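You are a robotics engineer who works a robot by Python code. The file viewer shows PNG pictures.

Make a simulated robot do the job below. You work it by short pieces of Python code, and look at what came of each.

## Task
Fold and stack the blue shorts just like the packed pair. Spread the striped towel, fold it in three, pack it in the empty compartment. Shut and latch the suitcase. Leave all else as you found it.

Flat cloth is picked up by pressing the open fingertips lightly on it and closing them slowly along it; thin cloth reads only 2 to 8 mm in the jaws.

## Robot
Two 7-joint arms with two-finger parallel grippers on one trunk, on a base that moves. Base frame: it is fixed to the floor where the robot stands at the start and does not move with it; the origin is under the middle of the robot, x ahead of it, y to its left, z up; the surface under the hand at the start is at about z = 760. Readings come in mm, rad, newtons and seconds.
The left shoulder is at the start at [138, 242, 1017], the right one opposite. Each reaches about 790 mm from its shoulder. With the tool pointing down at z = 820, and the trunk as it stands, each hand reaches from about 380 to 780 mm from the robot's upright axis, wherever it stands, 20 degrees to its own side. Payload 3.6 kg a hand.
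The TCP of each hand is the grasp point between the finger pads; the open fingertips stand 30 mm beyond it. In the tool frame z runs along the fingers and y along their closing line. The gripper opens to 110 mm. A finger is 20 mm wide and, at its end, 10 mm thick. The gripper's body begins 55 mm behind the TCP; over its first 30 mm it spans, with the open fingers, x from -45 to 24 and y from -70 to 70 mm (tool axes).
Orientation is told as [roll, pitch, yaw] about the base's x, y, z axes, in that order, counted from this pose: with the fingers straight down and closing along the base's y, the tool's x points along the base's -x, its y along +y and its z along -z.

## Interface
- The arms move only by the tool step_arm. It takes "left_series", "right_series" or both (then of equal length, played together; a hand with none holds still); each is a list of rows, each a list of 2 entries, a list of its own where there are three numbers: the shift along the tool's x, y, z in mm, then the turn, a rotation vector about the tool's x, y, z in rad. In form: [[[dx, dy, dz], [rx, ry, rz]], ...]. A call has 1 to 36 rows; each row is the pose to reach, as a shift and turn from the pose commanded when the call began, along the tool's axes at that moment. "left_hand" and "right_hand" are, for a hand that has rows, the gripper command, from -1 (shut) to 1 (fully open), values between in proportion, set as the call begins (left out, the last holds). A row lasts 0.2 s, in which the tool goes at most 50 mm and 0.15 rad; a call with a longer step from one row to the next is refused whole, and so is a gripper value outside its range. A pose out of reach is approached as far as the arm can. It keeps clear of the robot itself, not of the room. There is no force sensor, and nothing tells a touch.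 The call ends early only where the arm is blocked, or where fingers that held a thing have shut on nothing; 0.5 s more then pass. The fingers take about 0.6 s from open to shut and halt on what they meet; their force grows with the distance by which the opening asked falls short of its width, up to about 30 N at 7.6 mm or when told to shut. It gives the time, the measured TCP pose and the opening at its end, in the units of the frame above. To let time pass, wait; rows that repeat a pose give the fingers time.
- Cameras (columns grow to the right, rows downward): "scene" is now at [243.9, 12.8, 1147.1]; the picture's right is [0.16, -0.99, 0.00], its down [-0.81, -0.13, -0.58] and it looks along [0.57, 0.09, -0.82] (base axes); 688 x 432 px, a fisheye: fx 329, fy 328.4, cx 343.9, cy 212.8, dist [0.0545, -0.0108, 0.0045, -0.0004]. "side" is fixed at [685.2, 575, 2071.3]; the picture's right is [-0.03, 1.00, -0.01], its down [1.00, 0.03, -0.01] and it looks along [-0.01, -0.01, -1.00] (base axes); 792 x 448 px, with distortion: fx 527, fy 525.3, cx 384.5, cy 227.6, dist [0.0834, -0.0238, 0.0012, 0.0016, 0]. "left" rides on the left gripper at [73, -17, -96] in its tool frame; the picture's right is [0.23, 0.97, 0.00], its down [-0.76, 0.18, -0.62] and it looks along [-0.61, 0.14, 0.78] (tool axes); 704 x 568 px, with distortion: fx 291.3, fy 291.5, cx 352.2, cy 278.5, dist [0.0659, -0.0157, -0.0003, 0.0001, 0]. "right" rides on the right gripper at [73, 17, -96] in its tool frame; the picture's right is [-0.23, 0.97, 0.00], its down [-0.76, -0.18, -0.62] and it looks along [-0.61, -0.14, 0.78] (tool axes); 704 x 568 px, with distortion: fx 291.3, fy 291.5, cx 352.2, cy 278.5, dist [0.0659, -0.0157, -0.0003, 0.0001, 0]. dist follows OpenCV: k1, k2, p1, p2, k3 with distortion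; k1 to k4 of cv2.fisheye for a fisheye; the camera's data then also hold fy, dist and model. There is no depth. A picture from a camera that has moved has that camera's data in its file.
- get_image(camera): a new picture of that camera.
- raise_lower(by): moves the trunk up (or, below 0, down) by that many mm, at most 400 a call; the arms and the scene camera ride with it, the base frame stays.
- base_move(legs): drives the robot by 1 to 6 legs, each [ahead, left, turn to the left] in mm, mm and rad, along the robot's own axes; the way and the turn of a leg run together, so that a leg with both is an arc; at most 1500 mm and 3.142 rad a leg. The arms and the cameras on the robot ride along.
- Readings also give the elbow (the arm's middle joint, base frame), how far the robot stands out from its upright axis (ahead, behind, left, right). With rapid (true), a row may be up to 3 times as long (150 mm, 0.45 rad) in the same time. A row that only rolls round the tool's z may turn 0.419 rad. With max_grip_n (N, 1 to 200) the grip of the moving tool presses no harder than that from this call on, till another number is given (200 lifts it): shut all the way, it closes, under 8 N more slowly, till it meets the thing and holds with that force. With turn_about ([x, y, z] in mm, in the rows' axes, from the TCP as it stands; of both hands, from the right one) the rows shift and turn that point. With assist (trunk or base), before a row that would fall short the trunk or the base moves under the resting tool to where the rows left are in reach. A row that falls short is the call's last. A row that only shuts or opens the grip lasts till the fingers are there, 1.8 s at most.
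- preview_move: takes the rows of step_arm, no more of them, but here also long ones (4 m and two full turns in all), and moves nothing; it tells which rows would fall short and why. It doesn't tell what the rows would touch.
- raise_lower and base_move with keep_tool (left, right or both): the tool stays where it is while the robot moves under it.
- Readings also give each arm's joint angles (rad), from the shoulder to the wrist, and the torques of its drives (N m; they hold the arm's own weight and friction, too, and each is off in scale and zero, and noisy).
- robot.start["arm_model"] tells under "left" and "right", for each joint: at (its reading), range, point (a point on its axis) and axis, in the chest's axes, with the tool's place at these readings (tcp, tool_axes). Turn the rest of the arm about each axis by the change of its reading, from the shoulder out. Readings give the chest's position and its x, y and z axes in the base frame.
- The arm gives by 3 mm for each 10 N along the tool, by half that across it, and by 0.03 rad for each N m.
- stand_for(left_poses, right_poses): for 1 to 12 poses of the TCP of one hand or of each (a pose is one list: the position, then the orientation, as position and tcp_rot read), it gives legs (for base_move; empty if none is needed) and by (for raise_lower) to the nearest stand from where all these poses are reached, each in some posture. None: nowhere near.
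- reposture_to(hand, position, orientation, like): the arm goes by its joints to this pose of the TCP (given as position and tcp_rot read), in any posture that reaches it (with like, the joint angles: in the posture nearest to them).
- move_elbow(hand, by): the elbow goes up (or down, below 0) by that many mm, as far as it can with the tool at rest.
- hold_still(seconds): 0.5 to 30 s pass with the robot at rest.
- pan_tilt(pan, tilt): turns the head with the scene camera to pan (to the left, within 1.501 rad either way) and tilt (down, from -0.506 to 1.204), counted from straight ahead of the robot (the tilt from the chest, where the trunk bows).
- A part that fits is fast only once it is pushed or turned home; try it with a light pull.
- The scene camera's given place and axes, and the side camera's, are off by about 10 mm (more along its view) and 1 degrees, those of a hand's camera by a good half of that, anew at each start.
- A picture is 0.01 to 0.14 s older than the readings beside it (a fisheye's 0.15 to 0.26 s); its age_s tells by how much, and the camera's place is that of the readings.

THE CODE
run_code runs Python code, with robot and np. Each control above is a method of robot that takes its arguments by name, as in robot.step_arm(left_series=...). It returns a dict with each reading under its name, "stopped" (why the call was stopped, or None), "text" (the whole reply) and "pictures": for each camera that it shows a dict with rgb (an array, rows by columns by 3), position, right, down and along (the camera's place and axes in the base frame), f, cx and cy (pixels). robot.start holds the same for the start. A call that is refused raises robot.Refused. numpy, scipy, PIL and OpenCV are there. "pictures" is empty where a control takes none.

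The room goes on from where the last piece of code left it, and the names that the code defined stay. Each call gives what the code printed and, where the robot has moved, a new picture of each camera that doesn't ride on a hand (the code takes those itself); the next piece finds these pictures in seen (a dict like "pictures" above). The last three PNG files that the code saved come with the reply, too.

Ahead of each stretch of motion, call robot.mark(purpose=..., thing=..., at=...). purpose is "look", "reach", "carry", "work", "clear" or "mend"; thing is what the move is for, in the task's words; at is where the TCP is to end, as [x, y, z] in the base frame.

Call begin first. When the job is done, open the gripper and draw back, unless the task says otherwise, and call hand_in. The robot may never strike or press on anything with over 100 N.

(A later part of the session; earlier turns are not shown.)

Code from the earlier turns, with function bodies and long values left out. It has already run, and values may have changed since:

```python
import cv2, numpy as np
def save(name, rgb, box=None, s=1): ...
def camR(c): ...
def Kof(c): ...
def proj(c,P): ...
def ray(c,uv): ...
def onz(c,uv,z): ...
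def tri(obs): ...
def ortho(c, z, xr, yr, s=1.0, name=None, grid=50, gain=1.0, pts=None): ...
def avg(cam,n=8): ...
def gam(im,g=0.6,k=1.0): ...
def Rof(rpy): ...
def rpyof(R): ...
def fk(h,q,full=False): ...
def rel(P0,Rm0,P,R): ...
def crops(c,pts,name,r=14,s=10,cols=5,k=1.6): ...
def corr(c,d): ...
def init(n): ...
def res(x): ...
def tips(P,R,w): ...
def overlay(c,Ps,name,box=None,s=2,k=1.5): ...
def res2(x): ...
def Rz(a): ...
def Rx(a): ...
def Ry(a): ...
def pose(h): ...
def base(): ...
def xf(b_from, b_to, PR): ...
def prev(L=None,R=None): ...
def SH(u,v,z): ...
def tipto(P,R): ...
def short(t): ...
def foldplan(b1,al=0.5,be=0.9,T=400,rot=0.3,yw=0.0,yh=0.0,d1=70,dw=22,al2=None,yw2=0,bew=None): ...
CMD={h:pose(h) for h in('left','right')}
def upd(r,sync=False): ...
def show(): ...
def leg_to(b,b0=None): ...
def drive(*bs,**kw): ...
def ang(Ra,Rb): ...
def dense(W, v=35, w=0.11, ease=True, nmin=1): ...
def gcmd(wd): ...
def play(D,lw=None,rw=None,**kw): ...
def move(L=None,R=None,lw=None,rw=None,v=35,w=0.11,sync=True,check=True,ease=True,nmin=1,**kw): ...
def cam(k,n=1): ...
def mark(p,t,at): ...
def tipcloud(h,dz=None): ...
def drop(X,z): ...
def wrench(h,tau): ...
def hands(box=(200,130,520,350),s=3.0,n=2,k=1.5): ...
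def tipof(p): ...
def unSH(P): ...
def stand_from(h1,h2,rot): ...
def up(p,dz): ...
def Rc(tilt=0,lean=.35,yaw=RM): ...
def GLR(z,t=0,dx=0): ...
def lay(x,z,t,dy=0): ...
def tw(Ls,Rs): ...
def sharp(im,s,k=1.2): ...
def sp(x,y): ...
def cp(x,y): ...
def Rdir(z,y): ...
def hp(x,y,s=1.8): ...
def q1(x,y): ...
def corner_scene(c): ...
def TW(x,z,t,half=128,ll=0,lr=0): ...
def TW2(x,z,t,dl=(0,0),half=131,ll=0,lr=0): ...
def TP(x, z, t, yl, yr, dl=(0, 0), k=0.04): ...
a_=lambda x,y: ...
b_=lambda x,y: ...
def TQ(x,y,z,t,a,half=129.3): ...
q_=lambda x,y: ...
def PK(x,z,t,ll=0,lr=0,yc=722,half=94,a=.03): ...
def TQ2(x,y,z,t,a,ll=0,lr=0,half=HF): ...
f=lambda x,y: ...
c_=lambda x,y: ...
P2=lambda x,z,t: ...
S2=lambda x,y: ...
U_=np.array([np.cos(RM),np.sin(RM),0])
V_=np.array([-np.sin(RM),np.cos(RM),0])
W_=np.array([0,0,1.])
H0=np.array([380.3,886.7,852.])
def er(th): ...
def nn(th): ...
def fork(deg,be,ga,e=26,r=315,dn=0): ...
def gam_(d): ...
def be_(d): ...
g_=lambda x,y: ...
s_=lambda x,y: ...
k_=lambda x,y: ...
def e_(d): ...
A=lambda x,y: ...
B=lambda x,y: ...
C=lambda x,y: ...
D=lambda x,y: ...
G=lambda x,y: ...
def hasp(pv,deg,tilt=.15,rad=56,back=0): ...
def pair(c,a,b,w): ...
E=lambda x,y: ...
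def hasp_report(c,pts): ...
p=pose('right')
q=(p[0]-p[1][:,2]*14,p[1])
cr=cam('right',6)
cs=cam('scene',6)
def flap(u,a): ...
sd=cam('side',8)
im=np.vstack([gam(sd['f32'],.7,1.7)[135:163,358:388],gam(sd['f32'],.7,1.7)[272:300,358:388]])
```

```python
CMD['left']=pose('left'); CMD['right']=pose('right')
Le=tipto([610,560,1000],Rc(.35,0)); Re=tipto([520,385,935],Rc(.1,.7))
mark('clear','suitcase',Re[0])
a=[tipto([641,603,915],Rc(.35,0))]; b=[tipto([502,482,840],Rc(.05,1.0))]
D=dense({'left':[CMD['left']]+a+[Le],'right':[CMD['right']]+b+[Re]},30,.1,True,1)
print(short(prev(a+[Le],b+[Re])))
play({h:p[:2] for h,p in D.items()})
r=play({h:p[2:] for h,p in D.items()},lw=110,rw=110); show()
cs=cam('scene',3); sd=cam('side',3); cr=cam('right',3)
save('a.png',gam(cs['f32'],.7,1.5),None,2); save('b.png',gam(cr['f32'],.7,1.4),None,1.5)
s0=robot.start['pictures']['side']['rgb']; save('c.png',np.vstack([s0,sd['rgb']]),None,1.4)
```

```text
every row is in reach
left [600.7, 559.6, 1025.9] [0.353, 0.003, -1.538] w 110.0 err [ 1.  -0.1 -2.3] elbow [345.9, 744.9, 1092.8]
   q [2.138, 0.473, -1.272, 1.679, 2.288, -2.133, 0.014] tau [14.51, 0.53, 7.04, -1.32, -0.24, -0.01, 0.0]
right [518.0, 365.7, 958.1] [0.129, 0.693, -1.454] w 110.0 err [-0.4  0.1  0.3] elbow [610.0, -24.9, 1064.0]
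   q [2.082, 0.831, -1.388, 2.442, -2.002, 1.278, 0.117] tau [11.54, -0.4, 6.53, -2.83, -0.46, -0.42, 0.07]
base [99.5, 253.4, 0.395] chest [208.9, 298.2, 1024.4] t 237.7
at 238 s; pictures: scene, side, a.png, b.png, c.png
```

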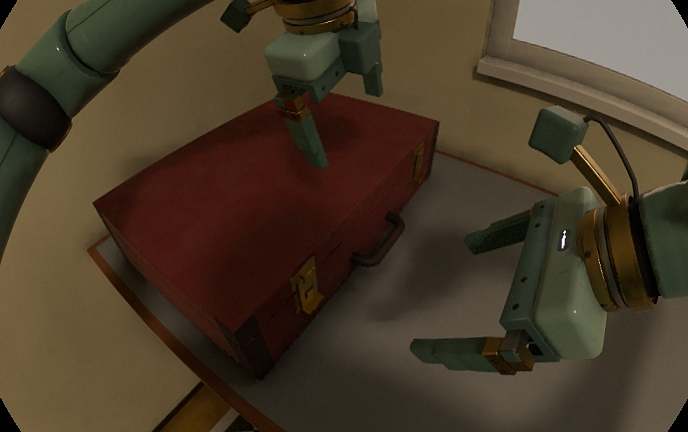

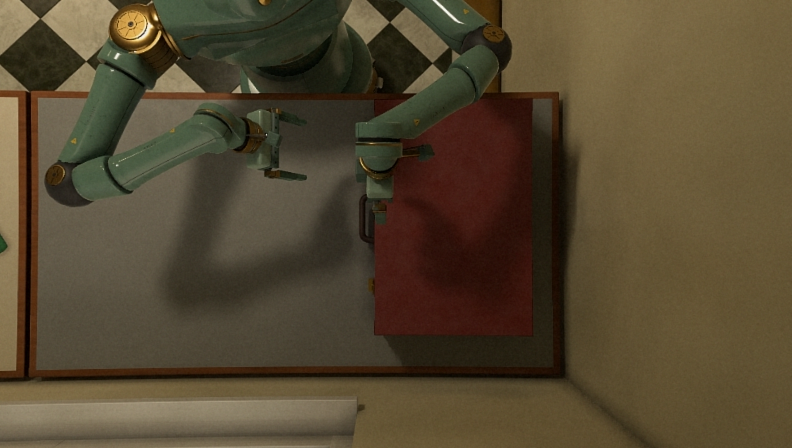

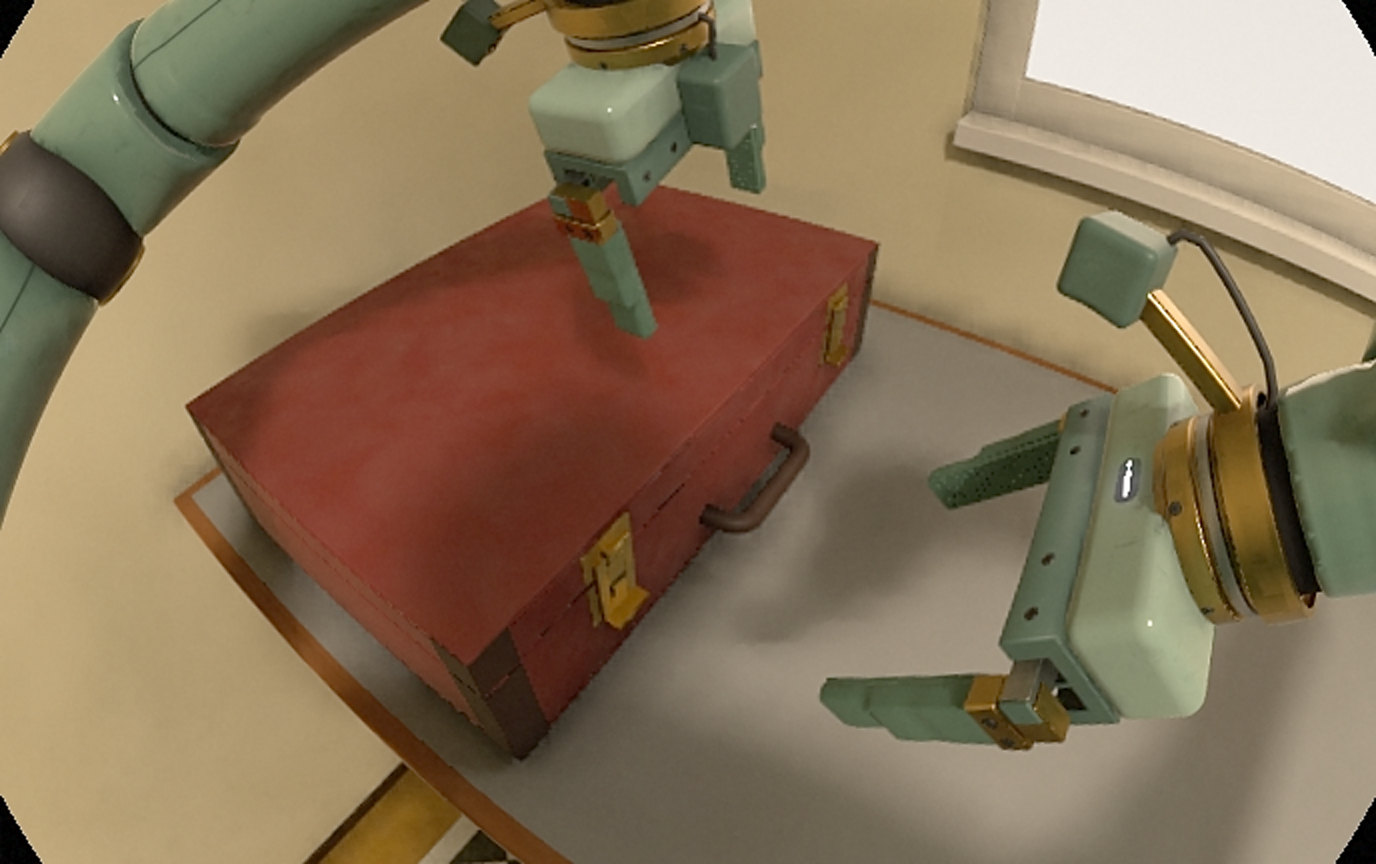

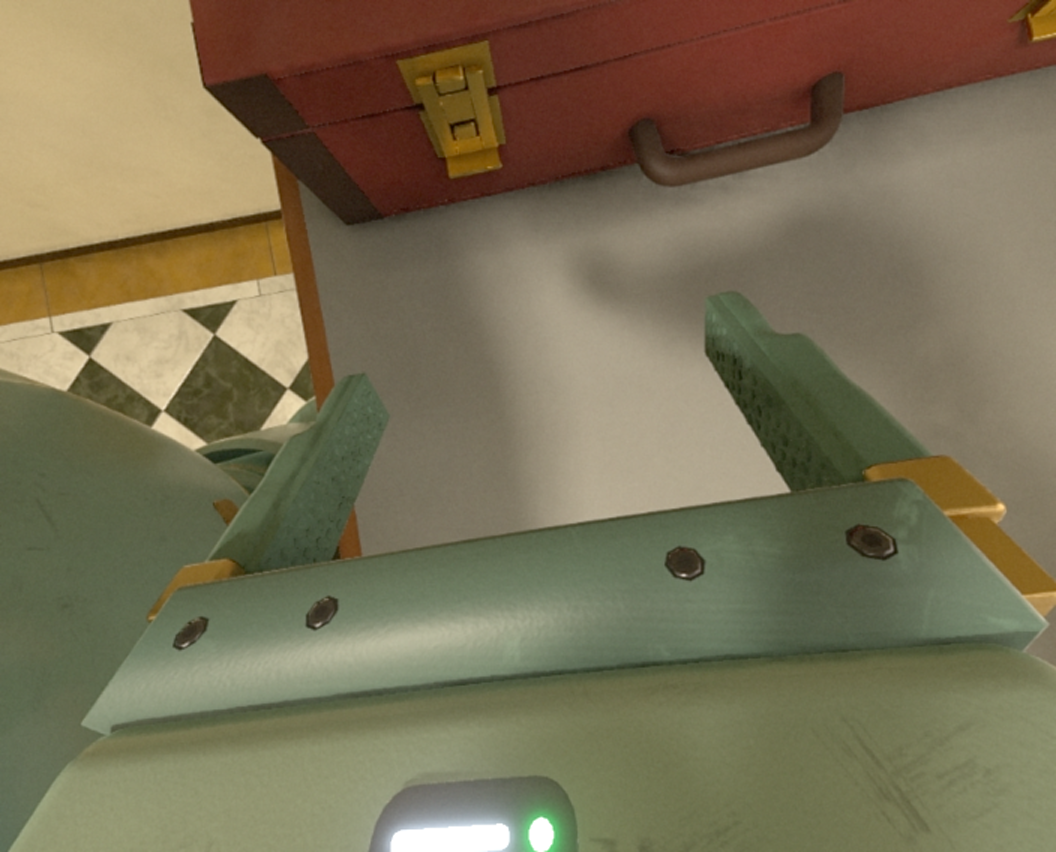

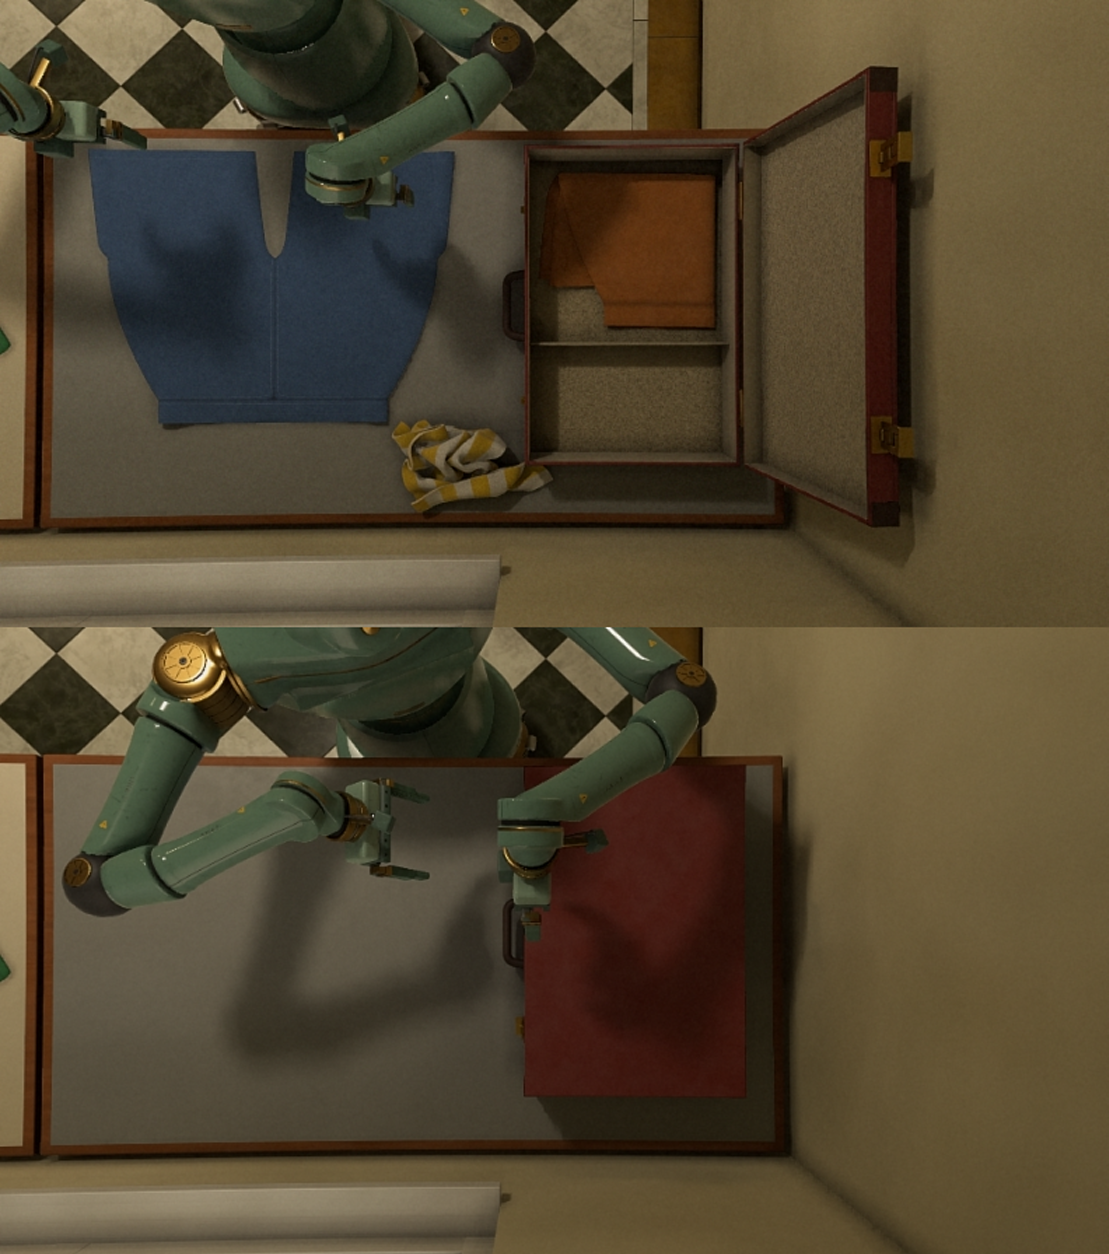

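Request:
hand_in()

```text
Handed in.
```

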